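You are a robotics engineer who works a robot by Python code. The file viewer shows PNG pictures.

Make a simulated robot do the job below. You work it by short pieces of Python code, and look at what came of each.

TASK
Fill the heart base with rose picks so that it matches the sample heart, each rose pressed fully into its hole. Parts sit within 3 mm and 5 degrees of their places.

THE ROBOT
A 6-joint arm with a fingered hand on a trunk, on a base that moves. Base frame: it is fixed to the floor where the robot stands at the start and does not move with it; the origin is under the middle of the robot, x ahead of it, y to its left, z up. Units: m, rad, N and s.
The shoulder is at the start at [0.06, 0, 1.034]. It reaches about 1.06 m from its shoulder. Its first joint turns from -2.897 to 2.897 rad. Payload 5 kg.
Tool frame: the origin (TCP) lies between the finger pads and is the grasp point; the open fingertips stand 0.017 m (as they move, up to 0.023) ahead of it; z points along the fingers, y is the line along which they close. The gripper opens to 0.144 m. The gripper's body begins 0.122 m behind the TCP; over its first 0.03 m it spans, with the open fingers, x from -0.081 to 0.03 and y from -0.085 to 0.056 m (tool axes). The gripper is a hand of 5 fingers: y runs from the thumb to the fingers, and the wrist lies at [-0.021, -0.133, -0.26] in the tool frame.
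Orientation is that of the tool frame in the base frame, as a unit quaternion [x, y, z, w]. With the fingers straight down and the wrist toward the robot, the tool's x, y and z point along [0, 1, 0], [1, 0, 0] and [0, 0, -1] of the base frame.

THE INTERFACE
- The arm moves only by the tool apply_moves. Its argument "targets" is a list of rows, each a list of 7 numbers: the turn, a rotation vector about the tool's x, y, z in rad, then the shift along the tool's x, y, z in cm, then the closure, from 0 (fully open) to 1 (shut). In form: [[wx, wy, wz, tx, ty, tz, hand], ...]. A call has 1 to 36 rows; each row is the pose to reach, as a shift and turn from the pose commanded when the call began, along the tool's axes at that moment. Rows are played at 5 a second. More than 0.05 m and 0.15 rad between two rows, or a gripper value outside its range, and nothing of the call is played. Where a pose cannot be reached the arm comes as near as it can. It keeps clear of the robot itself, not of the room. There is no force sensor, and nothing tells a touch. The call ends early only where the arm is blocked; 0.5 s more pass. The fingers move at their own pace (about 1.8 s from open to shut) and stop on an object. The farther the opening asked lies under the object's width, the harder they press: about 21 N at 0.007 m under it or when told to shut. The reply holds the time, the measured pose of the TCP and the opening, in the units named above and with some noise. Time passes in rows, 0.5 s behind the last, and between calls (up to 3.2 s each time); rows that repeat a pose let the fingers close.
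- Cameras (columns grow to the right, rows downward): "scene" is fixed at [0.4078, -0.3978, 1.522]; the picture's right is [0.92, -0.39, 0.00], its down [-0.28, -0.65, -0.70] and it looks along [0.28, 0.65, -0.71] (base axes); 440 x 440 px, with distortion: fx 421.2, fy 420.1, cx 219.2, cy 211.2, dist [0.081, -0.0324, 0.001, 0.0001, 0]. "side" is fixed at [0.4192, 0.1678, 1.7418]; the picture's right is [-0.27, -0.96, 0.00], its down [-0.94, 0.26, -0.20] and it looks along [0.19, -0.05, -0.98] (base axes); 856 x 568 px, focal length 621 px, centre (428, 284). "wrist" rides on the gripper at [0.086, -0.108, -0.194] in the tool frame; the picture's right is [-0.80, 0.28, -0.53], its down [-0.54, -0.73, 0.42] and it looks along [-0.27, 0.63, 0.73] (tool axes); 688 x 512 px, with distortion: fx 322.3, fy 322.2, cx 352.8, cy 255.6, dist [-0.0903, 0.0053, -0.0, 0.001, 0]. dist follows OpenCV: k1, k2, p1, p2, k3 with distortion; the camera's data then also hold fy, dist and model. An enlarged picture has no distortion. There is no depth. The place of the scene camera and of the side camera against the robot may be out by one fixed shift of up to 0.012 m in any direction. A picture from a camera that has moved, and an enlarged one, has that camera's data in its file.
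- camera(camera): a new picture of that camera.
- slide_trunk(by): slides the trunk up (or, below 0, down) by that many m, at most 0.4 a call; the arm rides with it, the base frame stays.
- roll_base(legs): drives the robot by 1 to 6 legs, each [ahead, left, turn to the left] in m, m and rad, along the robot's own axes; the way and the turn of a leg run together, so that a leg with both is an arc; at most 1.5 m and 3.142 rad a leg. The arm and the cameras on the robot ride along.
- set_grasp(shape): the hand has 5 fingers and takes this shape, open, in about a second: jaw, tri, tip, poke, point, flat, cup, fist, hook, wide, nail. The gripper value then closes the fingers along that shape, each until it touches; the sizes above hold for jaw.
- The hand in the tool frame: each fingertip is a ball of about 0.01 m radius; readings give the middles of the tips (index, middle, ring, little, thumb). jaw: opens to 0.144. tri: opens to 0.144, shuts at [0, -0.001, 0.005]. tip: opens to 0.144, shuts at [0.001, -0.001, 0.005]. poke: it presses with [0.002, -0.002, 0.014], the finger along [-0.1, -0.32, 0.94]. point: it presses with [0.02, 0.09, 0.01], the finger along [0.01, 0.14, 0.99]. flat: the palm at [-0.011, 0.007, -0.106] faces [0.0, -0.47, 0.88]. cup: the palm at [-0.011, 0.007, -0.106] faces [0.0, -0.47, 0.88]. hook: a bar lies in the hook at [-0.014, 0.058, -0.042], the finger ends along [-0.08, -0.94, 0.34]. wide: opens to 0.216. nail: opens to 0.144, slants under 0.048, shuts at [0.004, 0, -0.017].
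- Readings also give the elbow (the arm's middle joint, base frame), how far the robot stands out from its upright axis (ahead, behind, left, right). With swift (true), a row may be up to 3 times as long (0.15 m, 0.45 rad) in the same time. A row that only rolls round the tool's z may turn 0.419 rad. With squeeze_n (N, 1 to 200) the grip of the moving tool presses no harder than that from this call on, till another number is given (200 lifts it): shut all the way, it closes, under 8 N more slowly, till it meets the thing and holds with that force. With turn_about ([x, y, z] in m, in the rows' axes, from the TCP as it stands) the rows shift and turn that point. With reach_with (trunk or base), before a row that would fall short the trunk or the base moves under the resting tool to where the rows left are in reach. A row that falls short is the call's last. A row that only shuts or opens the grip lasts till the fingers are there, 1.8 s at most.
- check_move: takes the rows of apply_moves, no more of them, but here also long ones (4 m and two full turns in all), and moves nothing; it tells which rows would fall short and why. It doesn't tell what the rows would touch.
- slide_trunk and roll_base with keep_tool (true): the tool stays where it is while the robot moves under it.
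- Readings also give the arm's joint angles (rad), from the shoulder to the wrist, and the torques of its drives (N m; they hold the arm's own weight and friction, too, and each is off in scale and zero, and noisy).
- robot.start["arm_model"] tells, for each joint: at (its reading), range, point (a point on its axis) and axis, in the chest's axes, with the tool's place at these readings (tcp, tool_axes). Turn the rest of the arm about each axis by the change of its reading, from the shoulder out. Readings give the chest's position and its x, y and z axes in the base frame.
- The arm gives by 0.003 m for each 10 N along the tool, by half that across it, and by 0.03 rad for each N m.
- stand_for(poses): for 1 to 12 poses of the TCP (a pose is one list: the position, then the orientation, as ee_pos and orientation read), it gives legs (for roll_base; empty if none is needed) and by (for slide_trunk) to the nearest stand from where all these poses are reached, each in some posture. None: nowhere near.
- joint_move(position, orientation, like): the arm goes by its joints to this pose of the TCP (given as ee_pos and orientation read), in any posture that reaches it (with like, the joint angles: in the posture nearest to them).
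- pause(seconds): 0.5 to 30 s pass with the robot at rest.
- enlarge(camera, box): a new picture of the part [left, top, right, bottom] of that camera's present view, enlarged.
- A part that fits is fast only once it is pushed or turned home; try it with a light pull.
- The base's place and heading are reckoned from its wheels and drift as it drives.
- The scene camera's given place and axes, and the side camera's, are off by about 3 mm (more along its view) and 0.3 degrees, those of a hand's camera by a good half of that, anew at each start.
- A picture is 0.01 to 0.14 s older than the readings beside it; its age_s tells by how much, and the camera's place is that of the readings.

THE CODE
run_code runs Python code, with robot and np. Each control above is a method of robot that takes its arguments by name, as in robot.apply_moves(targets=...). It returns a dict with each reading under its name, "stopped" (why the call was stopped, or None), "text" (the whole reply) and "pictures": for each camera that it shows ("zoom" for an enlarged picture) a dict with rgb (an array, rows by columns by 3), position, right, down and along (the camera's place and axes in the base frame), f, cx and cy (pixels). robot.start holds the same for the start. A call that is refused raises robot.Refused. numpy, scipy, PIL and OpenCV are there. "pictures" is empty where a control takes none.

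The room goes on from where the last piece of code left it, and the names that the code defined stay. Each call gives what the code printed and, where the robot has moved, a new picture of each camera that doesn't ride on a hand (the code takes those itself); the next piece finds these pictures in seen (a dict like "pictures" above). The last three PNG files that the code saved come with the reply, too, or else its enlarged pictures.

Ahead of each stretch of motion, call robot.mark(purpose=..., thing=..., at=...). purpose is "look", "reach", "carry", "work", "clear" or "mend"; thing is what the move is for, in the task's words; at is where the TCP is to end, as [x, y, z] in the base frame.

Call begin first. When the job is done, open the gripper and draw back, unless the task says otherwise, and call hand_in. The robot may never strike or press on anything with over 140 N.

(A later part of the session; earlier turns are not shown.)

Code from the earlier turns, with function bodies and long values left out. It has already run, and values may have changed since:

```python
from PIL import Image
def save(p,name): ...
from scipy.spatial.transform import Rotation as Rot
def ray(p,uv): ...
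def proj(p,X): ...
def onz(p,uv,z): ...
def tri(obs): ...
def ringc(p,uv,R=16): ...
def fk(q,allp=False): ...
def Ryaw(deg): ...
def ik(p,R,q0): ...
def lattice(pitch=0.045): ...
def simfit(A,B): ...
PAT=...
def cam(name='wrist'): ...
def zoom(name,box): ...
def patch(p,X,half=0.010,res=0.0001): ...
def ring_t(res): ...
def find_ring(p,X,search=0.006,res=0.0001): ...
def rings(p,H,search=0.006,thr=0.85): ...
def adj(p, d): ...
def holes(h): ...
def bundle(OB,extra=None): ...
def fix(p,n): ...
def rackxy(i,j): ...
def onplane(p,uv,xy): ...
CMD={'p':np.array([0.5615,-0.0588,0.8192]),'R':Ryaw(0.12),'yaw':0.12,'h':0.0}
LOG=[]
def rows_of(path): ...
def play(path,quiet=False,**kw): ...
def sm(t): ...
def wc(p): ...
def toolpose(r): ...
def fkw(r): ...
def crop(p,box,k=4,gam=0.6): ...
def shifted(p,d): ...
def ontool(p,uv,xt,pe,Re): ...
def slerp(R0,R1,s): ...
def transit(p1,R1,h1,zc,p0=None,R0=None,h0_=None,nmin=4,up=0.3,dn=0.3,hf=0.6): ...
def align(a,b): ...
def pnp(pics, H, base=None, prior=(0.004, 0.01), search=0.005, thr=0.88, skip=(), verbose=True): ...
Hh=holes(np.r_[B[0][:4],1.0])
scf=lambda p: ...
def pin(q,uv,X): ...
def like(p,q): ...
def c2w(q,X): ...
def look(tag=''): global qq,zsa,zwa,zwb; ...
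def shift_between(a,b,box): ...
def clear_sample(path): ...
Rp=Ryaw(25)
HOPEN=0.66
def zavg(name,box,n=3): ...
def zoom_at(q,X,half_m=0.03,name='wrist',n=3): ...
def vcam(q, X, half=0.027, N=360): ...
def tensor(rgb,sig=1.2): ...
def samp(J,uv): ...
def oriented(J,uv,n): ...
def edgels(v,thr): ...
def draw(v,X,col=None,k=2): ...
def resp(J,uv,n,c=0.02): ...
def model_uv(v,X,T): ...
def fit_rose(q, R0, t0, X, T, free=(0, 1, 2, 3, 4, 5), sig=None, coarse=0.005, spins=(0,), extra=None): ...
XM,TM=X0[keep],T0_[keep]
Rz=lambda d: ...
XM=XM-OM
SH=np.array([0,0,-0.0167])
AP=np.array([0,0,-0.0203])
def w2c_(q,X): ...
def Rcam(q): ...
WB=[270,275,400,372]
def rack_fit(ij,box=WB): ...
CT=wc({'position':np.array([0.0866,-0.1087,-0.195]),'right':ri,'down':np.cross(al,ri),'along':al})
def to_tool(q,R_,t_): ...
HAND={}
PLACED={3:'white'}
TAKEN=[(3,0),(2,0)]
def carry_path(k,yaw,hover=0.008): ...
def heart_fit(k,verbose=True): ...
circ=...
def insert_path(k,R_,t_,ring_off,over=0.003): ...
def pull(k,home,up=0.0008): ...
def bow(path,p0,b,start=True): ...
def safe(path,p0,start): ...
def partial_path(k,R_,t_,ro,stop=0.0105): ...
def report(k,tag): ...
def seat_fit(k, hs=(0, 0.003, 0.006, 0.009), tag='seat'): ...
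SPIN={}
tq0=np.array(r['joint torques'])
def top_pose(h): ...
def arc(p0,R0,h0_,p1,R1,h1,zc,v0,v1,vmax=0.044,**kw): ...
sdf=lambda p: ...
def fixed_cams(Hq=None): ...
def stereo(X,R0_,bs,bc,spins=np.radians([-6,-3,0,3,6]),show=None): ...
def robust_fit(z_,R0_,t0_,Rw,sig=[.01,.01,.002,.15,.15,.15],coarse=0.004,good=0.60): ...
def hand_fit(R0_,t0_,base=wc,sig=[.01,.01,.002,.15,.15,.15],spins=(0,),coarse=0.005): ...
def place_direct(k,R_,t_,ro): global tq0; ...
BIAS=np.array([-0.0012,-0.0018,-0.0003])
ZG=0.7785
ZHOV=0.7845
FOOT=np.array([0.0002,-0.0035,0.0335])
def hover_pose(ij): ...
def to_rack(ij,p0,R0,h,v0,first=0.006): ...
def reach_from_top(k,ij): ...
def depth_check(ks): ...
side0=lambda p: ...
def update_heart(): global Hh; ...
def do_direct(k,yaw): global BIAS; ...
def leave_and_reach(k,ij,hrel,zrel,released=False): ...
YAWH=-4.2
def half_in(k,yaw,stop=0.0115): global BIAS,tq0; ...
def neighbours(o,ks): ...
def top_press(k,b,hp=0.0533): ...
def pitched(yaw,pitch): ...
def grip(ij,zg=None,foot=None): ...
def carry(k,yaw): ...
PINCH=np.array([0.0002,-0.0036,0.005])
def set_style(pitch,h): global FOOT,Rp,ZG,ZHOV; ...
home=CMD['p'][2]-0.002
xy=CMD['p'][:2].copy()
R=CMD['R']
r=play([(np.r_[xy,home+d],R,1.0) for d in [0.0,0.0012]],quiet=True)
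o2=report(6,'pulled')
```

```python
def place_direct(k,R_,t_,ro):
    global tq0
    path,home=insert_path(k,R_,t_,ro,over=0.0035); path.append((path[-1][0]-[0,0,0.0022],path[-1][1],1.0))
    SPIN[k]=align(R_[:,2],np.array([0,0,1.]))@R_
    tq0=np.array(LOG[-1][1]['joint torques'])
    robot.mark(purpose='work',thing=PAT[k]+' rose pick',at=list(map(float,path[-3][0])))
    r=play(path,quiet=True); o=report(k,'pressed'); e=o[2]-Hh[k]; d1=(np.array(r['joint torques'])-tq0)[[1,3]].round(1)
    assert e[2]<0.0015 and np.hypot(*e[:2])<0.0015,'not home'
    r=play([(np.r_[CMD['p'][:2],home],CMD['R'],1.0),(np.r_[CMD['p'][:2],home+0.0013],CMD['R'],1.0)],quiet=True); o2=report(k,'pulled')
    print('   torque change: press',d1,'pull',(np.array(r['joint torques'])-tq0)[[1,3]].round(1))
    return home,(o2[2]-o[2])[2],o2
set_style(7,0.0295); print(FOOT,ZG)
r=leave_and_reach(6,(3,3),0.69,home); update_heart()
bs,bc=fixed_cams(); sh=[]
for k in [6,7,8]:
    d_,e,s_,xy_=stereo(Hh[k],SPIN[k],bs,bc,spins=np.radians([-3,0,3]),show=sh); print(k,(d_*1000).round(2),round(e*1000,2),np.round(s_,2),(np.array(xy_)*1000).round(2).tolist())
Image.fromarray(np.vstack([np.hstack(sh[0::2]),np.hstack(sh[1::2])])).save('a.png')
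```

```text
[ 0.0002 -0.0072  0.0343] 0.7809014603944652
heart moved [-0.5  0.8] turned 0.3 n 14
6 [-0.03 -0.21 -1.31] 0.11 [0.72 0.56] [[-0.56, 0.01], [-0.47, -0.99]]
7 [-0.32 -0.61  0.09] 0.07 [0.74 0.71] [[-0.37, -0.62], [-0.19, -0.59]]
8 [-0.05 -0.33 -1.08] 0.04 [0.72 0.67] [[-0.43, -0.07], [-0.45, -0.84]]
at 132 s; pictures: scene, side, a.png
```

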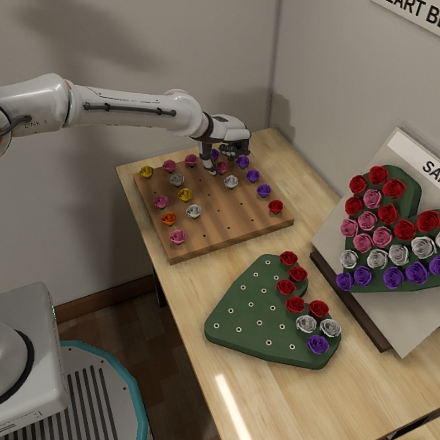

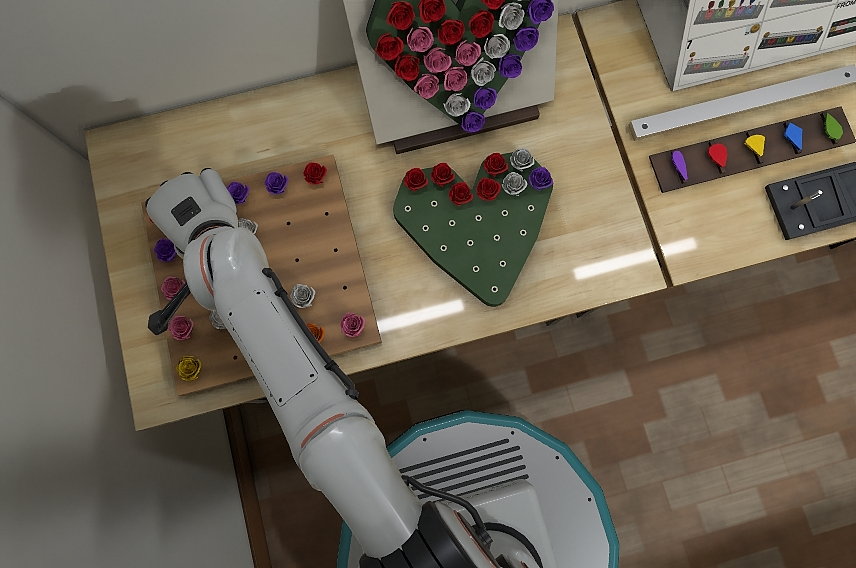

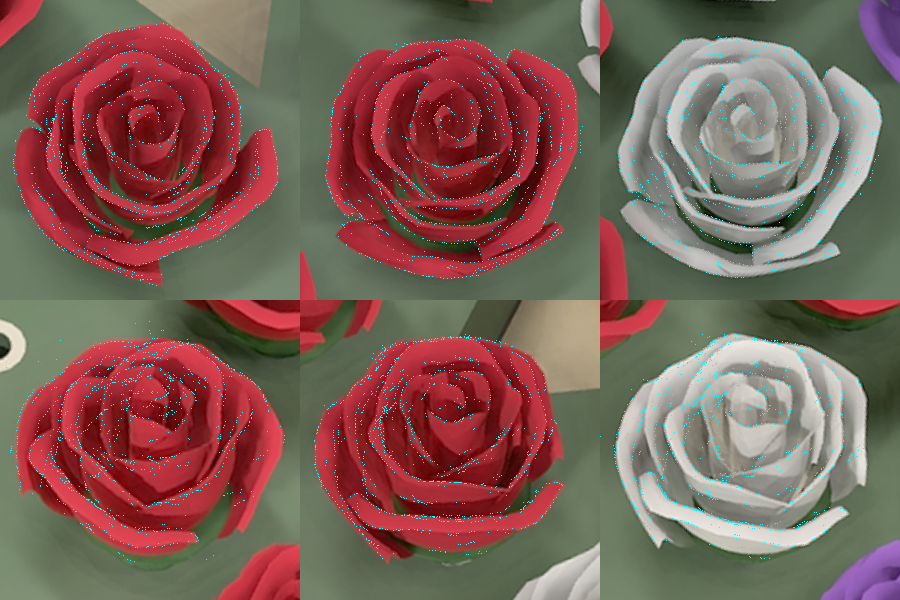

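```python
grip((3,3))
o=half_in(5,YAWH,stop=0.0115)
save({'rgb':o[0]['rgb']},'b.png')
```

```text
grip (3, 3): off [-2.   1.1 -6.8] fit 0.68/0.63 width 55.4 foot in tool [-0.  -8.3 33.2] lean [-0.002  0.013] tip heights [31.6 26.9] y [ 0.0261 -0.0292]
hover 5: fit 0.64 apex [-0.2 -0.3  9.2] axis [0.001 0.009] moved in hand [ 0. -0. -0.] ring 0.98 [-0.05 -0.03]
half in 5: fit 0.64 origin [-0.1  0.8 12.8] axis [ 0.025 -0.001] in tool [-0.1 -8.8 32.6] tq [-33.38 -16.12] fk [-0.8 -1.1  1.7] gap 0.0337
   torque change [-1.5  0.2] slip [-0.1 -0.5 -0.6]
at 139 s; pictures: scene, side, a.png, b.png
```

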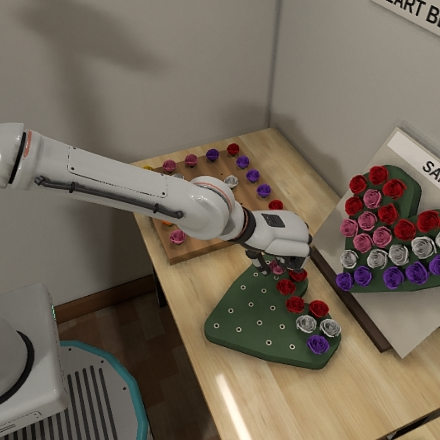

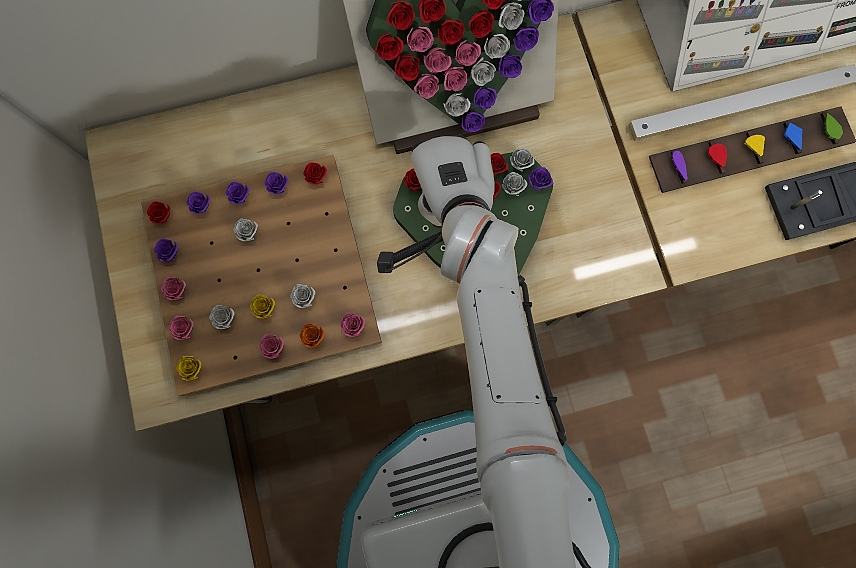

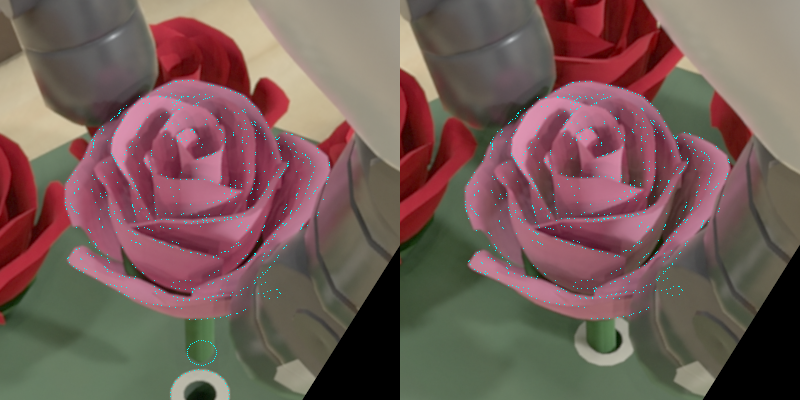

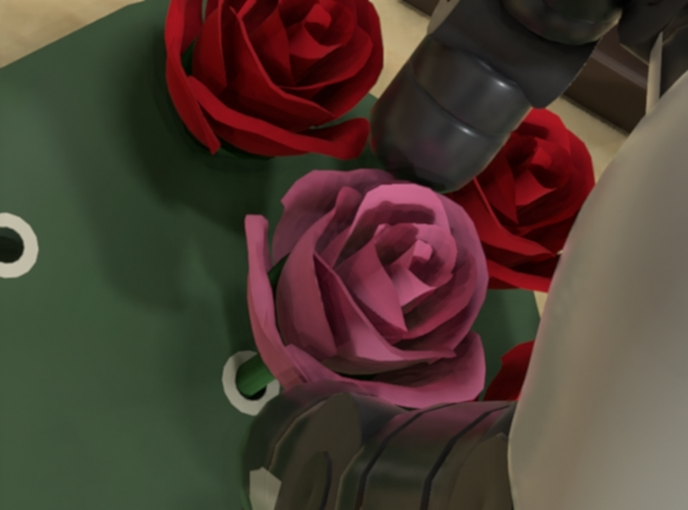

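```python
def let_drop(k):
    r=play([(CMD['p'],CMD['R'],0.675)],quiet=True); b=seat_fit(k,hs=(0.001,0.006,0.012),tag='let go')
    e=b[2]-Hh[k]; assert b[3]>0.52 and e[2]<0.005 and np.hypot(*e[:2])<0.002,'did not slide down'
    return b
def force(r,tq1): return (r['joint torques'][1]-tq1[1])/np.linalg.norm(CMD['p'][:2]-[0.14,0.139])
ZP=0.7985
def press_on(k,path,tq1):
    r=play(path,quiet=True); F=force(r,tq1); fe=(fkw(r)[0]-CMD['p'])*1000
    print(f'top press {k}: {F:.1f} N fk',fe.round(1),'t',r['time_s'])
    if F<7.5:
        r=play([(CMD['p']-[0,0,min(0.003,(10.5-F)/2600)],CMD['R'],1.0)],quiet=True); F=force(r,tq1); print(f'   deeper: {F:.1f} N fk',((fkw(r)[0]-CMD['p'])*1000).round(1))
    return F
def top_press(k,b):
    global tq1
    tq1=np.array(LOG[-1][1]['joint torques']); R=CMD['R']; h0_=CMD['h']
    foot=CMD['p']+R@to_tool(b[0],b[1],b[2])[1]; xy=(foot-R@np.array([0,-0.004,0.021]))[:2]
    robot.mark(purpose='work',thing=PAT[k]+' rose pick',at=list(map(float,np.r_[xy,ZP])))
    path=[(np.r_[CMD['p'][:2],0.803],R,h0_),(np.r_[xy,0.809],R,h0_),(np.r_[xy,0.809],R,1.0),(np.r_[xy,0.804],R,1.0),(np.r_[xy,ZP],R,1.0)]
    return press_on(k,path,tq1)
b=let_drop(5); F=top_press(5,b); PLACED[5]=PAT[5]
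save(zavg('wrist',WB,1),'a.png')
p0=CMD['p'].copy(); R=CMD['R']; p1=np.r_[p0[:2]+(Hh[7]-Hh[5])[:2],0.806]
path=arc(p0,R,1.0,p1,R,1.0,0.815,0.010,0.002,first=0.008,rad=0.02)+[(np.r_[p1[:2],0.802],R,1.0),(np.r_[p1[:2],ZP-0.001],R,1.0)]
print(clear_sample(path))
robot.mark(purpose='mend',thing='red rose pick',at=list(map(float,path[-1][0])))
r=play(path); print(force(r,tq1),(fkw(r)[0]-CMD['p'])*1000)
save(zavg('wrist',WB,1),'b.png')
```

```text
let go 5: fit 0.64 origin [-0.7 -0.2  1.8] axis [-0.003  0.006] in tool [ -1.3 -11.5  43.2] tq [-32.22 -16.19] fk [ 0.5 -1.3  1.9] gap 0.0474
top press 5: 4.5 N fk [-0.4 -0.5  2.5] t 143.9
   deeper: 11.6 N fk [ 0.1 -0.1  4.2]
0.04320221615409044
t=147.0 cmd=[ 0.7341 -0.0236  0.7975] err=[-0.  -1.8  2.4] rot=[-1.7  5.3 -3.4] gap=0.0001 idx=[0.0021, 0.0063, 0.0061] th=[-0.0003, -0.0099, 0.005] stop=None
4.497040657658042 [-0.964  -1.2977  3.3668]
at 147 s; pictures: scene, side, a.png, b.png
```

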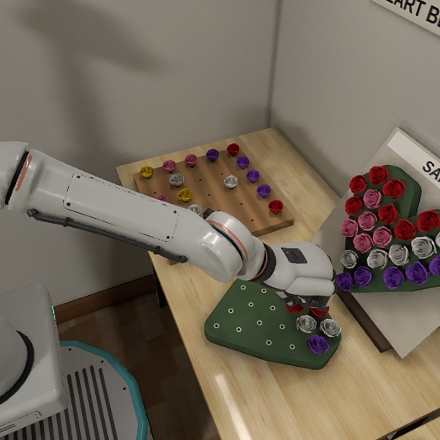

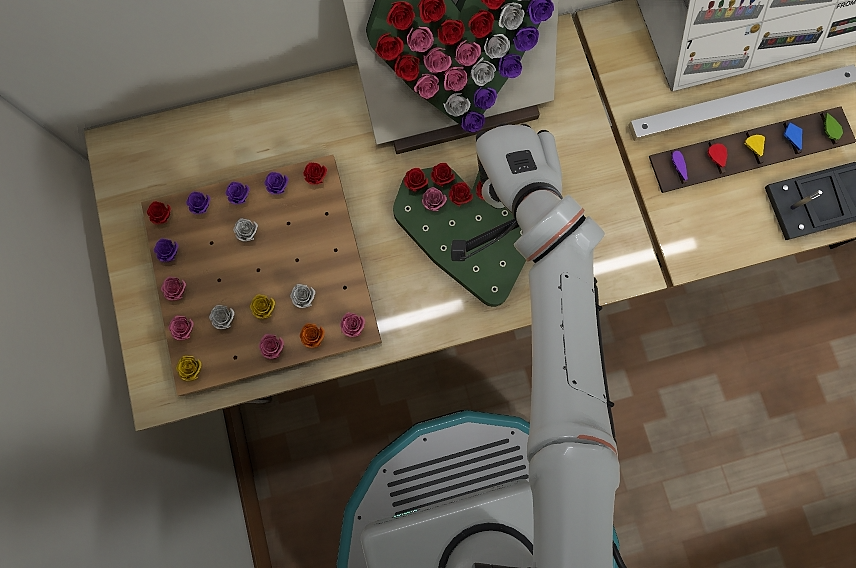

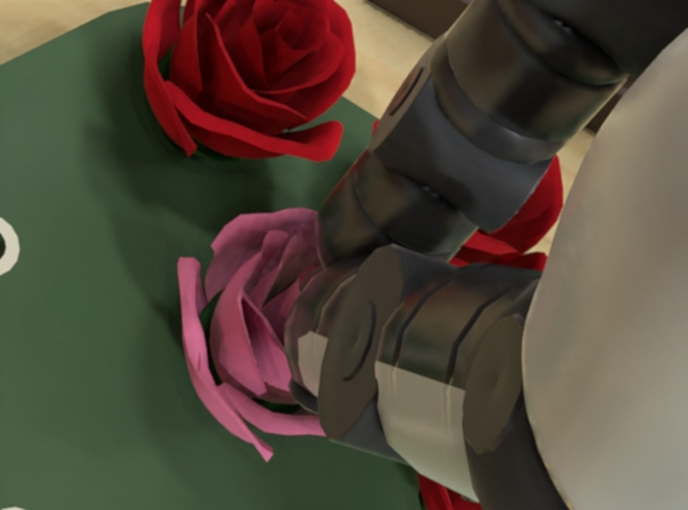

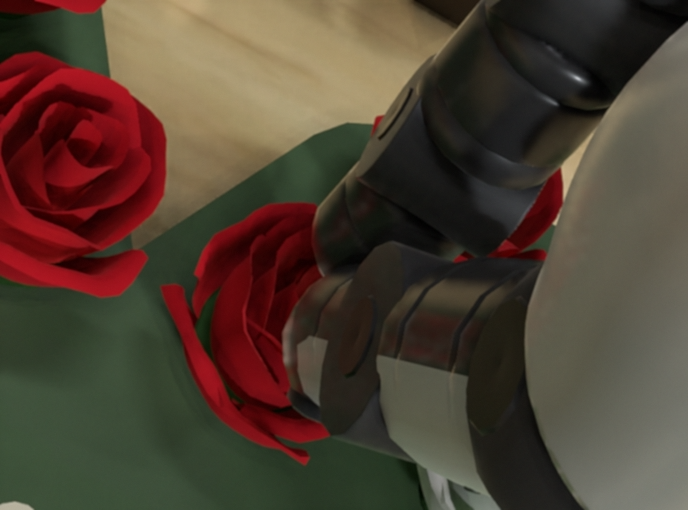

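```python
r=play([(np.r_[CMD['p'][:2],0.7955],CMD['R'],1.0)]); print(force(r,tq1),(fkw(r)[0]-CMD['p'])*1000)
ZP=0.7962
set_style(0,0.0275)
r=reach_from_top(7,(4,4)); update_heart()
bs,bc=fixed_cams(); sh=[]
for k in [5,7,8]:
    d_,e,s_,xy_=stereo(Hh[k],SPIN[k],bs,bc,spins=np.radians([-3,0,3]),show=sh); print(k,(d_*1000).round(2),round(e*1000,2),np.round(s_,2),(np.array(xy_)*1000).round(2).tolist())
Image.fromarray(np.hstack(sh[1::2])).save('a.png')
```

```text
t=148.2 cmd=[ 0.7341 -0.0236  0.7955] err=[ 2.7 -1.2  4.3] rot=[-1.8  2.5 -3.4] gap=0.0001 idx=[0.0021, 0.0063, 0.0061] th=[-0.0012, -0.0109, 0.0042] stop=None
11.380597476600315 [ 0.4234 -0.6382  5.1719]
heart moved [-0.5  0.8] turned 0.3 n 13
5 [-0.11 -0.37 -0.9 ] 0.07 [0.75 0.6 ] [[-0.47, -0.26], [-0.41, -0.97]]
7 [ 0.03 -0.48 -1.06] 0.09 [0.74 0.7 ] [[-0.39, -0.25], [-0.32, -1.04]]
8 [-0.05 -0.34 -1.08] 0.05 [0.72 0.67] [[-0.43, -0.07], [-0.45, -0.85]]
at 153 s; pictures: scene, side, a.png
```

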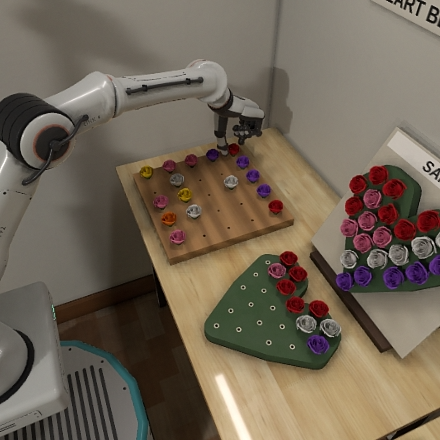

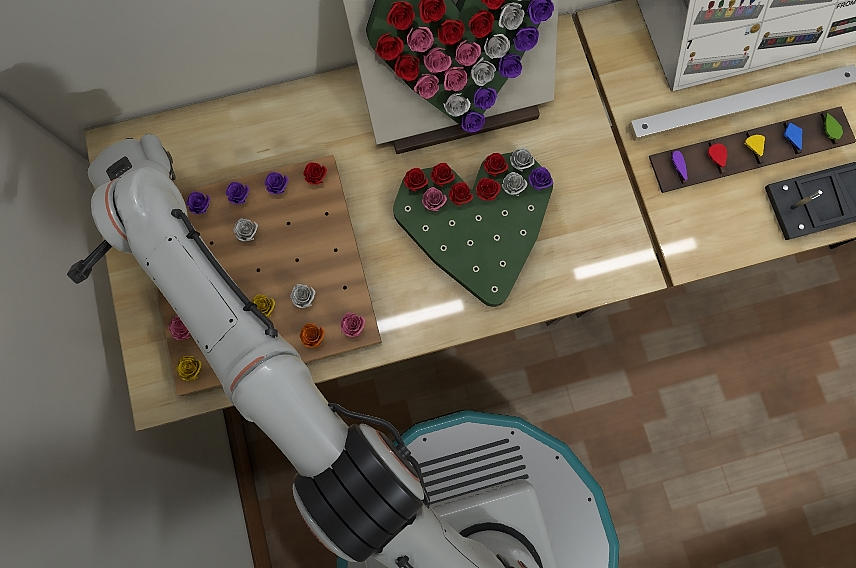

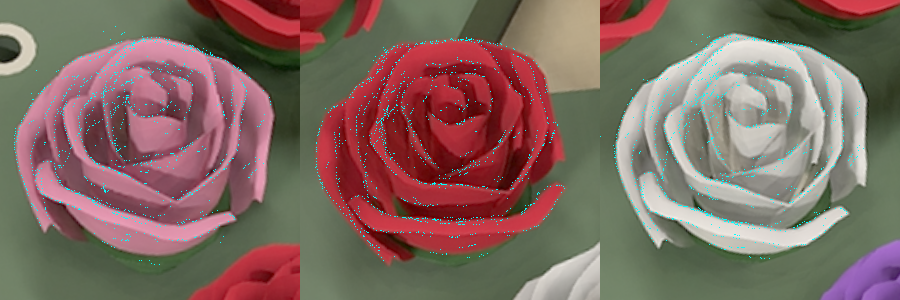

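```python
grip((4,4))
home=do_direct(4,18)
set_style(7,0.0295)
r=leave_and_reach(4,(3,4),0.69,home); update_heart(); depth_check([4])
```

```text
grip (4, 4): off [ 0.1 -0.5 -6.1] fit 0.71/0.67 width 55.6 foot in tool [ 0.6 -4.6 32.3] lean [-0.003  0.034] tip heights [27.5 26.9] y [ 0.026  -0.0296]
hover 4: fit 0.62 apex [-0.4 -0.1  8.5] axis [0.006 0.017] moved in hand [-0.4 -0.2 -0.3] ring 0.96 [-0.16 -0.34]
pressed 4: fit 0.62 origin [ 0.3 -0.9 -1.5] axis [-0.002  0.009] in tool [-0.1 -5.4 31.2] tq [-31.16 -13.57] fk [ 0.8 -2.7  3. ] gap 0.0344
pulled 4: fit 0.61 origin [ 0.2 -0.9 -1.3] axis [-0.002  0.009] in tool [-0.2 -5.4 32.4] tq [-38.89 -18.84] fk [ 1.3 -2.6 -2.8] gap 0.0315
   torque change: press [5.1 2.5] pull [-2.6 -2.8]
heart moved [-0.3  0.8] turned 0.21 n 12
stereo 4 [ 0.01 -0.58 -1.  ] 0.11 [0.74 0.63]
at 167 s; pictures: scene, side, a.png
```

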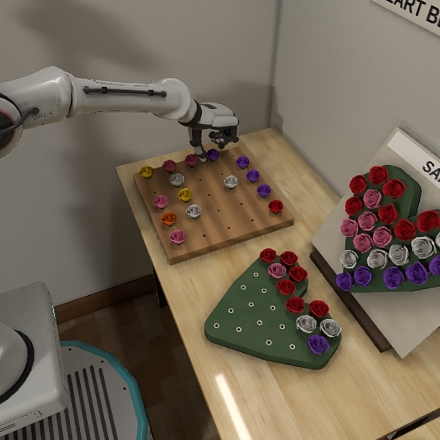

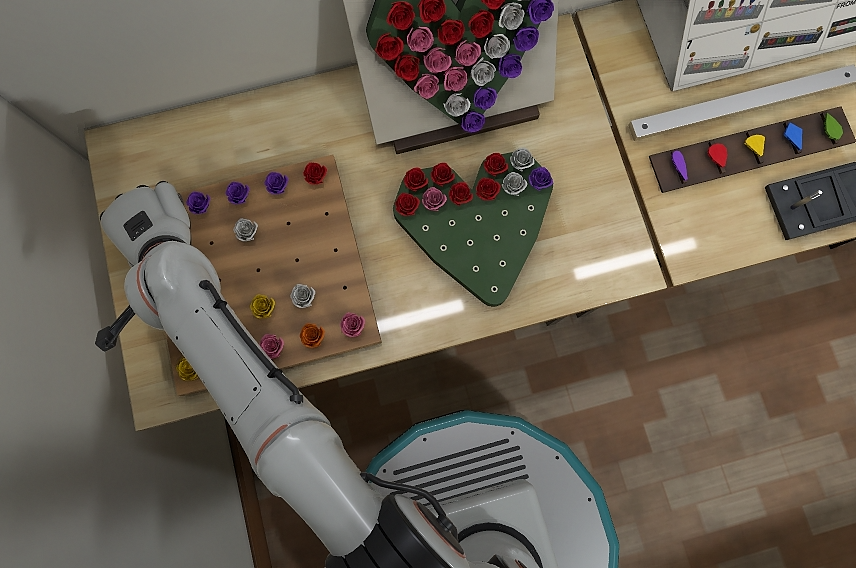

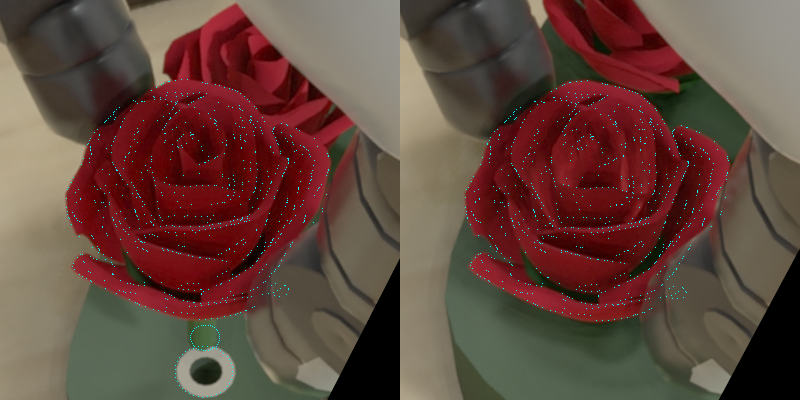

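```python
DL=[]; D0=np.array([-1.2,2.0,-1.4,5,4,0])*1e-3
def heart_fit(k,verbose=True):
    global NR
    pics=[zoom('wrist',[0,200,350,512]),zoom('wrist',[170,250,420,512]),zoom('wrist',[215,280,375,400])]
    d0=np.mean(DL[-8:],0) if len(DL)>=3 else D0
    b0=lambda p:adj(wc(p),d0)
    seen_=set().union(*[set(rings(b0(p),Hh,0.005,0.88)) for p in pics])-set(PLACED)-{k}; NR=len(seen_)
    skip=tuple(PLACED)+(() if any(k in rings(b0(p),Hh,0.005,0.95) for p in pics[2:]) else (k,))
    d=pnp(pics,Hh,b0,prior=(0.004,0.01) if NR>=5 else (0.0015,0.003),skip=skip,verbose=verbose)
    if NR>=5: DL.append(d0+d)
    base=lambda p:adj(b0(p),d)
    q=base(pics[0]); Rw=Rcam(q)@Rcam(CT).T
    z_,R_,t_,s_,v_=hand_fit(Rw@HAND['R'],c2w(q,w2c_(CT,HAND['t'])),base,coarse=0.003)
    return z_,R_,t_,s_,v_,pics,base
def seat_fit(k,hs=(0,0.003,0.006,0.009),tag='seat'):
    pics=[zoom('wrist',[0,200,350,512]),zoom('wrist',[170,250,420,512]),zoom('wrist',[215,280,375,400])]
    d0=np.mean(DL[-8:],0) if len(DL)>=3 else D0; b0=lambda p:adj(wc(p),d0)
    d=pnp(pics,Hh,b0,prior=(0.002,0.004),skip=tuple(PLACED)+(k,),verbose=False); base=lambda p:adj(b0(p),d)
    z_=base(zavg('wrist',WB,2)); best=None
    for h in hs:
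        R_,t_,s_,v_=fit_rose(z_,SPIN[k],Hh[k]+[0,0,h],XM,TM,sig=[.003,.003,.004,.1,.1,.1],coarse=0.002)
        if best is None or s_.mean()>best[3]: best=(z_,R_,t_,s_.mean(),v_)
    z_,R_,t_,s_,v_=best
    print(f'{tag} {k}: fit {s_:.2f} origin',((t_-Hh[k])*1000).round(1),'axis',R_[:2,2].round(3),'gap',LOG[-1][1]['finger_gap'])
    return best
def do_drop(k,ij,nxt,yaw=None,style=(7,0.0295)):
    grip(ij)
    o=half_in(k,YAWH if yaw is None else yaw,stop=0.011); print('   rings',NR)
    b=let_drop(k); F=top_press(k,b); assert F>7,F
    if nxt is not None:
        set_style(*style); reach_from_top(k,nxt); update_heart(); depth_check([k])
do_drop(14,(3,4),(3,2))
print((np.array(DL)*1000).round(1))
```

```text
grip (3, 4): off [-0.4  1.5 -5.5] fit 0.70/0.65 width 54.3 foot in tool [-0.3 -7.8 33.6] lean [0.003 0.006] tip heights [31.5 26.9] y [ 0.0257 -0.0285]
hover 14: fit 0.63 apex [1.3 3.1 8.2] axis [-0.003 -0.002] moved in hand [0.3 0.3 0. ] ring 0.96 [-0.04 -0.  ]
half in 14: fit 0.62 origin [-0.6 -0.9 12. ] axis [-0.007 -0.025] in tool [ 0.9 -7.8 33.2] tq [-33.98 -15.62] fk [-0.9 -0.8  0.5] gap 0.0338
   torque change [-0.6  1. ] slip [ 0.9 -0.2 -0.4]
   rings 11
let go 14: fit 0.64 origin [-0.9  0.6  1.9] axis [-0.004  0.003] gap 0.0466
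top press 14: 6.7 N fk [-1.  -0.3  4. ] t 180.2
   deeper: 12.0 N fk [-1.5  0.2  4.9]
heart moved [-0.2  0.8] turned 0.21 n 11
stereo 14 [-0.13 -0.37 -1.  ] 0.05 [0.72 0.66]
[[-0.8  0.1 -0.5 -1.9  1.   0.3]
 [-0.5  0.7 -0.4 -1.  -1.2 -0.9]]
at 185 s; pictures: scene, side, a.png
```

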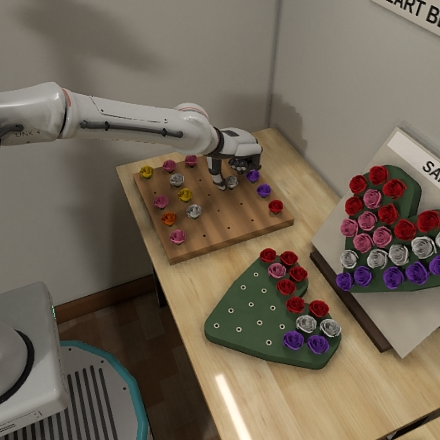

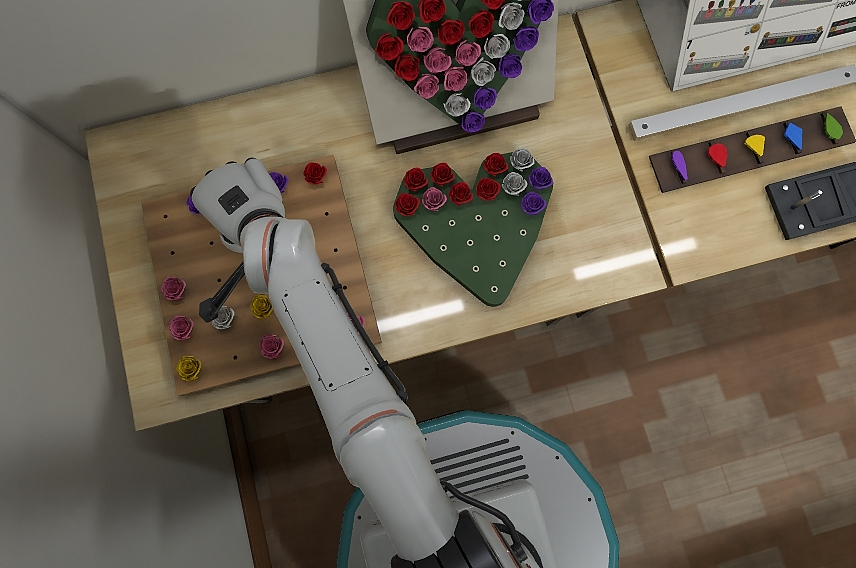

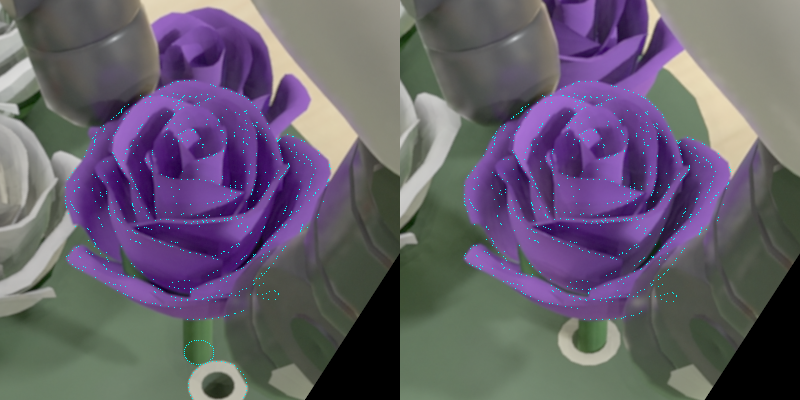

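```python
ZP=0.7950; BIAS=BIAS+np.array([0.0002,0.0008,0]); D0=np.mean(DL,0); print(BIAS)
do_drop(13,(3,2),(2,4))
do_drop(12,(2,4),(1,4))
```

```text
[-0.0017  0.0005 -0.0002]
grip (3, 2): off [-2.1 -0.7 -6. ] fit 0.65/0.63 width 54.7 foot in tool [ 1.4 -7.  33. ] lean [ 0.001 -0.008] tip heights [31.5 26.1] y [ 0.0267 -0.028 ]
hover 13: fit 0.63 apex [ 1.1 -2.2  9.8] axis [0.01  0.006] moved in hand [-0.1  0.1 -0. ] ring 0.98 [-0.03 -0.05]
half in 13: fit 0.65 origin [-1.   1.1 10.6] axis [0.005 0.021] in tool [ 0.9 -7.  32.9] tq [-30.59 -15.63] fk [ 0.1 -0.4  0.7] gap 0.0353
   torque change [1.1 0.2] slip [-0.4 -0.1 -0.1]
   rings 10
let go 13: fit 0.69 origin [-1.   0.2  2. ] axis [-0.003  0.003] gap 0.0459
top press 13: 13.0 N fk [-0.4 -1.   5.1] t 197.6
heart moved [-0.2  0.8] turned 0.21 n 10
stereo 13 [-0.15 -0.31 -0.96] 0.05 [0.74 0.65]
grip (2, 4): off [-1.1  0.3 -7.5] fit 0.67/0.63 width 56.0 foot in tool [ 0.4 -8.8 34.2] lean [0.001 0.045] tip heights [33.4 26.1] y [ 0.0263 -0.0297]
hover 12: fit 0.63 apex [-1.8 -0.   8.9] axis [-0.004  0.013] moved in hand [ 0.1 -0.1 -0.9] ring 0.98 [-0.05 -0.07]
half in 12: fit 0.53 origin [ 0.7 -2.3 13.6] axis [0.063 0.034] in tool [-2.2 -7.7 29.8] tq [-28.7  -16.22] fk [-0.4 -1.2  0.7] gap 0.0344
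   torque change [-0.4  0.7] slip [-2.7  1.1 -3.5]
Traceback (most recent call last):
  File "code78", line 4, in <module>
    do_drop(12,(2,4),(1,4))
    ~~~~~~~^^^^^^^^^^^^^^^^
  File "code77", line 29, in do_drop
    o=half_in(k,YAWH if yaw is None else yaw,stop=0.011); print('   rings',NR)
  File "code60", line 22, in half_in
    e=o[2]-Hh[k]; assert abs(e[2]-stop)<0.002 and np.hypot(*e[:2])<0.0015
                         ^^^^^^^^^^^^^^^^^^^^^^^^^^^^^^^^^^^^^^^^^^^^^^^^
AssertionError
at 210 s; pictures: scene, side, a.png
```

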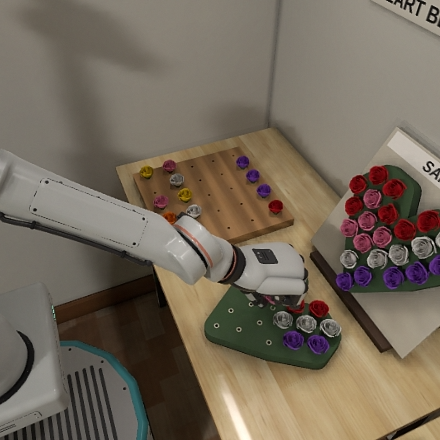

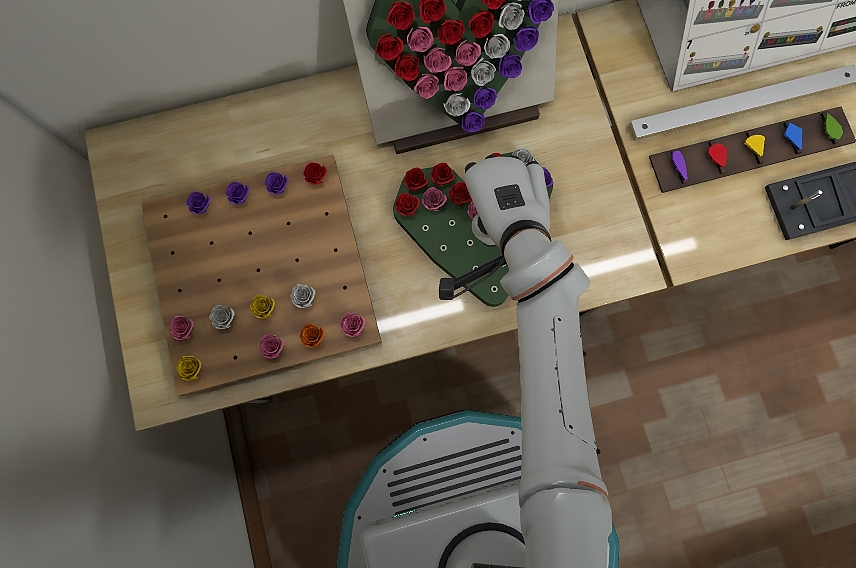

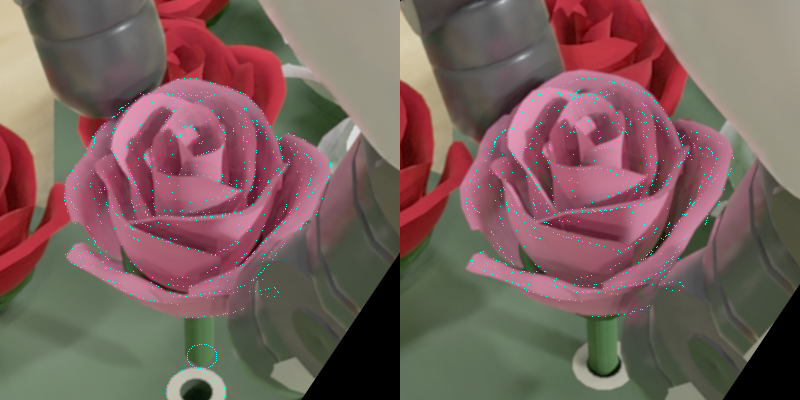

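```python
def free_fit(k,hs):
    pics=[zoom('wrist',[0,200,350,512]),zoom('wrist',[170,250,420,512]),zoom('wrist',[215,280,375,400])]
    d0=np.mean(DL[-8:],0); b0=lambda p:adj(wc(p),d0)
    d=pnp(pics,Hh,b0,prior=(0.002,0.004),skip=tuple(PLACED)+(k,),verbose=False); base=lambda p:adj(b0(p),d)
    z_=base(zavg('wrist',WB,2)); best=None
    for h in hs:
        R_,t_,s_,v_=robust_fit(z_,SPIN[k],Hh[k]+[0,0,h],CMD['R'],sig=[.005,.005,.006,.15,.15,.15],coarse=0.003,good=0.62)
        print(h,s_.round(3),((t_-Hh[k])*1000).round(1),R_[:2,2].round(3))
        if best is None or s_>best[3]: best=(z_,R_,t_,s_,v_)
    return best
b=free_fit(12,[0.014,0.017,0.020]); z_,R_,t_,s_,v_=b
print('apex',(t_+R_@AP-Hh[12])*1000,'in tool',to_tool(z_,R_,t_)[1]*1000,'was',HAND['t']*1000, LOG[-1][1]['fingertips'][0],LOG[-1][1]['fingertips'][4],LOG[-1][1]['joint angles'],LOG[-2][1]['joint angles'])
v2=vcam(z_,Hh[12]+[0,0,0.004],0.014,400)
Image.fromarray(np.hstack([draw(v_,XM[::6]@R_.T+t_,k=1),draw(v2,np.vstack([(circ*0.0025+SH)@R_.T+t_,circ*0.0051+Hh[12]]),k=1)])).save('a.png')
uu=proj(scf(seen['scene']),Hh[12])[0]; save(zavg('scene',[uu[0]-25,uu[1]-35,uu[0]+25,uu[1]+15]),'b.png')
```

```text
0.014 0.63 [-0.2  0.4 18.3] [0.005 0.022]
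0.017 0.63 [-0.2  0.4 18.3] [0.005 0.022]
0.02 0.63 [-0.2  0.4 18.3] [0.005 0.022]
apex [-0.3465 -0.0196 -2.0011] in tool [ 0.3336 -8.0855 24.9155] was [ 0.4778 -8.8464 33.3011] [0.0001, 0.026, 0.0051] [-0.0005, -0.0278, 0.0042] [0.36, 0.023, 0.0, 2.128, 0.71, 0.326, -1.061] [0.361, -0.009, 0.0, 2.112, 0.599, 0.367, -0.967]
at 210 s; pictures: a.png, b.png
```

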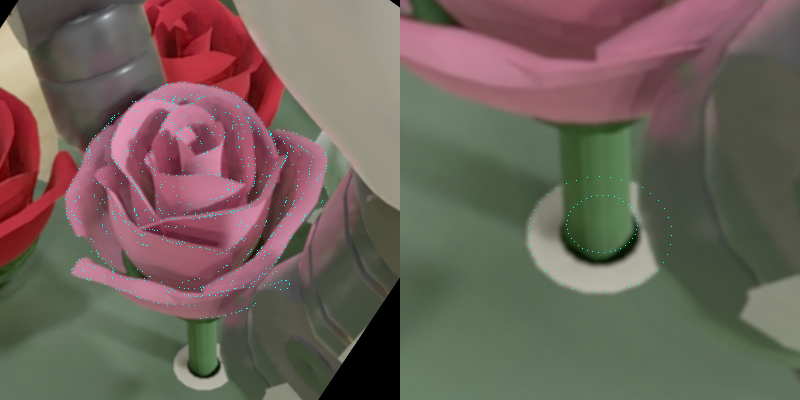

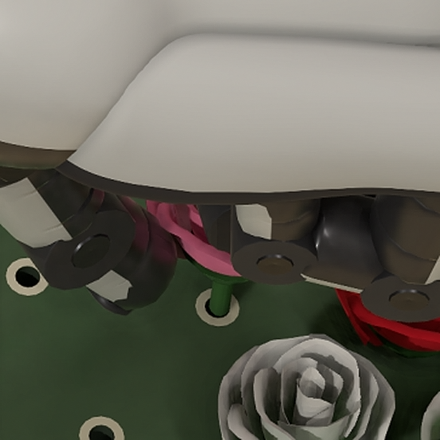

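```python
HAND['R'],HAND['t']=to_tool(z_,R_,t_)
ya=np.radians(YAWH); u_=np.array([-np.sin(0.07)*np.cos(ya),-np.sin(0.07)*np.sin(ya),np.cos(0.07)])
Rc_=align(R_[:,2],u_); p0=CMD['p'].copy(); R0=CMD['R'].copy()
d0_=(t_-Hh[12])[2]                       # stem length above the surface now
def pose_at(sink,f):
    R1=slerp(R0,Rc_@R0,f)
    a0=p0+R0@(HAND['t']+HAND['R']@np.array([0,0,-d0_]))      # where the stem crosses the surface
    return a0-R1@(HAND['t']+HAND['R']@np.array([0,0,-d0_+sink])),R1,1.0
path=[pose_at(0.0015,0.1),pose_at(0.003,0.5),pose_at(0.0045,0.85),pose_at(0.0057,1.0)]
print(np.array([p for p,_,_ in path]))
robot.mark(purpose='mend',thing='pink rose pick',at=list(map(float,path[-1][0])))
tq0=np.array(LOG[-1][1]['joint torques'])
r=play(path); print((np.array(r['joint torques'])-tq0)[[1,3]],(fkw(r)[0]-CMD['p'])*1000)
b=free_fit(12,[0.013]); z_,R_,t_,s_,v_=b
print('apex',(t_+R_@AP-Hh[12])*1000,'in tool',to_tool(z_,R_,t_)[1]*1000,'was',HAND['t']*1000)
v2=vcam(z_,Hh[12]+[0,0,0.004],0.014,400)
Image.fromarray(np.hstack([draw(v_,XM[::6]@R_.T+t_,k=1),draw(v2,np.vstack([(circ*0.0025+SH)@R_.T+t_,circ*0.0051+Hh[12]]),k=1)])).save('a.png')
```

```text
[[0.701  0.0011 0.7884]
 [0.6998 0.0008 0.787 ]
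 [0.6988 0.0005 0.7855]
 [0.6984 0.0004 0.7843]]
t=211.4 cmd=[0.6984 0.0004 0.7843] err=[ 0.5 -0.   0.1] rot=[-0.1 -1.9 -1.7] gap=0.0345 idx=[0.0001, 0.026, 0.0051] th=[-0.0005, -0.0278, 0.0042] stop=None
[-0.01  0.65] [-0.1726  1.0214  0.6287]
0.013 0.638 [-1.6  0.9 13.3] [-0.07   0.011]
apex [-0.2119  0.6916 -6.937 ] in tool [ 0.1295 -8.2854 24.8236] was [ 0.3336 -8.0855 24.9155]
at 211 s; pictures: scene, side, a.png
```

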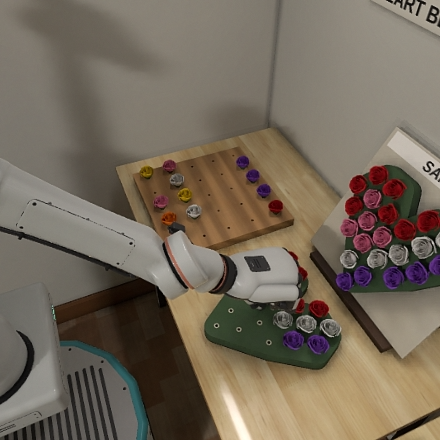

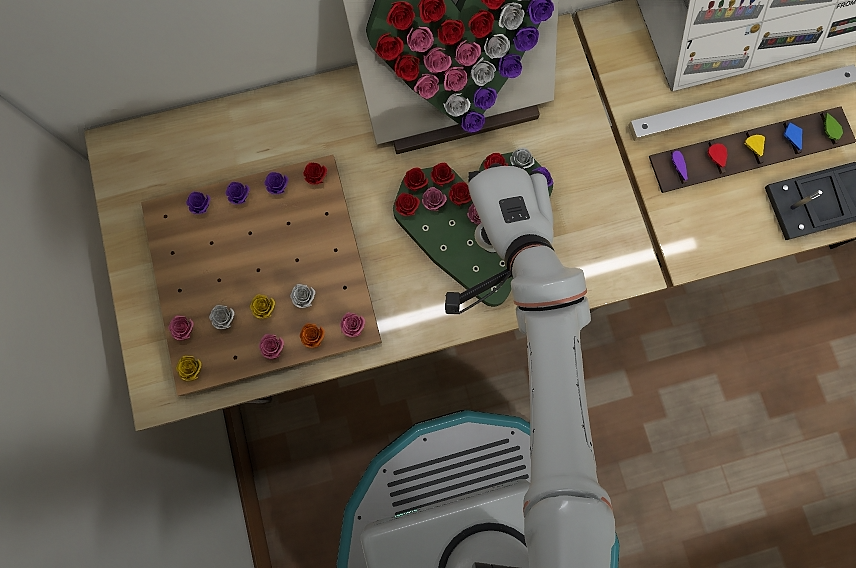

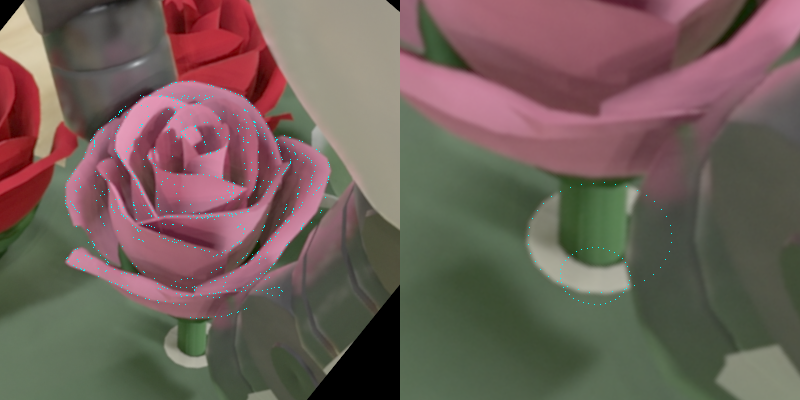

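```python
def top_press(k,b,R1=None):
    global tq1
    tq1=np.array(LOG[-1][1]['joint torques']); R=CMD['R']; h0_=CMD['h']; R1=R if R1 is None else R1
    foot=CMD['p']+R@to_tool(b[0],b[1],b[2])[1]; xy=(foot-R1@np.array([0,-0.004,0.021]))[:2]
    robot.mark(purpose='work',thing=PAT[k]+' rose pick',at=list(map(float,np.r_[xy,ZP])))
    path=[(np.r_[CMD['p'][:2],0.801],slerp(R,R1,0.3),h0_),(np.r_[xy,0.809],R1,h0_),(np.r_[xy,0.809],R1,1.0),(np.r_[xy,0.803],R1,1.0),(np.r_[xy,ZP],R1,1.0)]
    return press_on(k,path,tq1)
r=play([(CMD['p'],CMD['R'],0.675)],quiet=True); b=free_fit(12,[0.002,0.010]); e=b[2]-Hh[12]
Image.fromarray(draw(b[4],XM[::6]@b[1].T+b[2],k=1)).save('a.png')
assert b[3]>0.55 and e[2]<0.005 and np.hypot(*e[:2])<0.002
F=top_press(12,b,pitched(YAWH,7))
set_style(7,0.0288); reach_from_top(12,(1,4)); update_heart(); depth_check([12])
```

```text
0.002 0.644 [-1.7  0.2  2.3] [0.003 0.005]
0.01 0.479 [-5.3  5.  10.3] [-0.081 -0.045]
top press 12: 13.6 N fk [-1.1 -1.1  5.3] t 216.3
heart moved [0.4 0.8] turned 0.22 n 9
stereo 12 [-0.09 -0.36 -1.17] 0.14 [0.75 0.65]
at 221 s; pictures: scene, side, a.png
```

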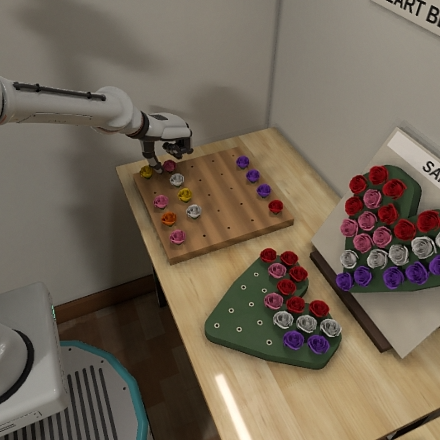

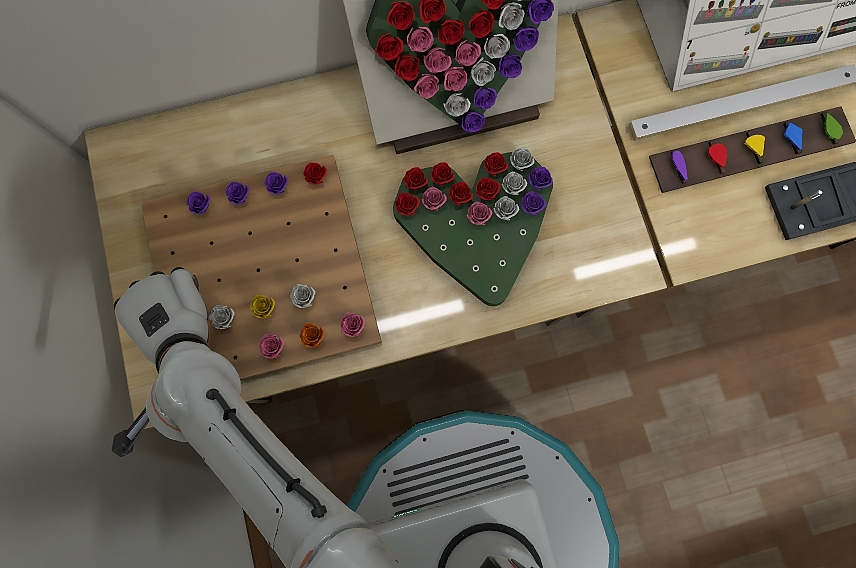

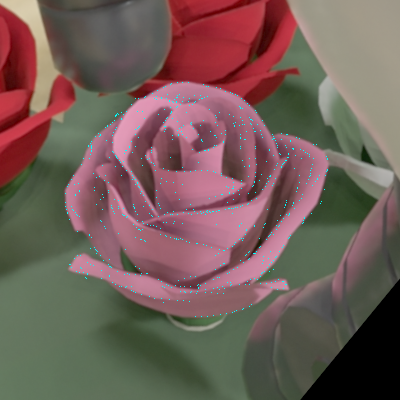

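```python
def measure(k,tag):
    z_,R_,t_,s_,v_,pics,base=heart_fit(k,False); HAND['R'],HAND['t']=to_tool(z_,R_,t_)
    e=t_+R_@AP-Hh[k]; print(f'{tag} {k}: fit {s_:.2f} apex',(e*1000).round(1),'axis',R_[:2,2].round(3),'rings',NR)
    v2=vcam(z_,Hh[k]+[0,0,0.004],0.014,300)
    return R_,t_,s_,e,draw(v2,np.vstack([(circ*0.0025+SH)@R_.T+t_,circ*0.0051+Hh[k]]),k=1)
def to_mouth(k,yaw):
    global BIAS
    r,R_,t_,s_,ro,pic=carry(k,yaw); e=t_+R_@AP-Hh[k]
    Image.fromarray(pic).save('a.png')
    assert s_>0.55 and np.hypot(*e[:2])<0.0045 and e[2]>0.004
    BIAS=BIAS+0.4*(e-[0,0,0.008])
    path,home=insert_path(k,R_,t_,ro); p,R1,_=path[0]
    r=play([(np.r_[p[:2],home-AP[2]+0.0042],R1,1.0),(np.r_[p[:2],home-AP[2]+0.0025],R1,1.0)],quiet=True)
    R_,t_,s_,e,pic2=measure(k,'mouth'); e=e-ro
    if np.hypot(*e[:2])>0.0011:
        r=play([(CMD['p']-np.r_[0.8*e[:2],max(0,e[2]-0.002)],R1,1.0)],quiet=True); R_,t_,s_,e,pic2=measure(k,'mouth again'); e=e-ro
    Image.fromarray(pic2).save('a.png')
    assert s_>0.55 and np.hypot(*e[:2])<0.0012
    SPIN[k]=align(R_[:,2],np.array([0,0,1.]))@R_
    xy=CMD['p'][:2]-0.7*e[:2]; home=CMD['p'][2]-e[2]+AP[2]
    return xy,home,pic2
def half_in(k,yaw,stop=0.011):
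    global tq0
    xy,home,pic=to_mouth(k,yaw); R1=CMD['R']; tq0=np.array(LOG[-1][1]['joint torques'])
    r=play([(np.r_[xy,z],R1,1.0) for z in [home-AP[2]+0.0007,home-AP[2]-0.0025,home+stop+0.003,home+stop]],quiet=True)
    old=HAND['t'].copy(); z_,R_,t_,s_,v_,_,_=o=heart_fit(k,False); e=t_-Hh[k]
    print(f'half in {k}: fit {s_:.2f} origin',(e*1000).round(1),'axis',R_[:2,2].round(3),'slip',((to_tool(z_,R_,t_)[1]-old)*1000).round(1),f'load {force(r,tq0):.1f} N')
    Image.fromarray(np.hstack([pic,draw(v_,XM[::6]@R_.T+t_,k=1)[70:370,50:350]])).save('a.png')
    assert s_>0.57 and e[2]<0.0138 and np.hypot(*e[:2])<0.002
    return o
def do_drop(k,ij,nxt,yaw=None,style=(7,0.0288)):
    grip(ij)
    o=half_in(k,YAWH if yaw is None else yaw,stop=0.011)
    b=let_drop(k); F=top_press(k,b); assert F>7,F
    if nxt is not None:
        set_style(*style); reach_from_top(k,nxt); update_heart(); depth_check([k])
do_drop(11,(1,4),(4,0))
```

```text
grip (1, 4): off [-1.5 -0.4 -6.4] fit 0.67/0.63 width 55.2 foot in tool [ 0.1 -8.1 33.1] lean [-0.008  0.038] tip heights [33. 25.] y [ 0.0268 -0.0284]
hover 11: fit 0.62 apex [-0.7 -0.7  8. ] axis [0.005 0.005] moved in hand [ 0.2 -0.5 -0.9] ring 0.98 [-0.06 -0.07]
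mouth 11: fit 0.62 apex [0.2 0.2 3. ] axis [0.005 0.004] rings 8
half in 11: fit 0.57 origin [-1.2 -1.  15.1] axis [0.076 0.03 ] slip [-1.3  0.3 -4.4] load -1.3 N
Traceback (most recent call last):
  File "code82", line 38, in <module>
    do_drop(11,(1,4),(4,0))
    ~~~~~~~^^^^^^^^^^^^^^^^
  File "code82", line 34, in do_drop
    o=half_in(k,YAWH if yaw is None else yaw,stop=0.011)
  File "code82", line 30, in half_in
    assert s_>0.57 and e[2]<0.0138 and np.hypot(*e[:2])<0.002
           ^^^^^^^^^^^^^^^^^^^^^^^^^^^^^^^^^^^^^^^^^^^^^^^^^^
AssertionError
at 229 s; pictures: scene, side, a.png
```

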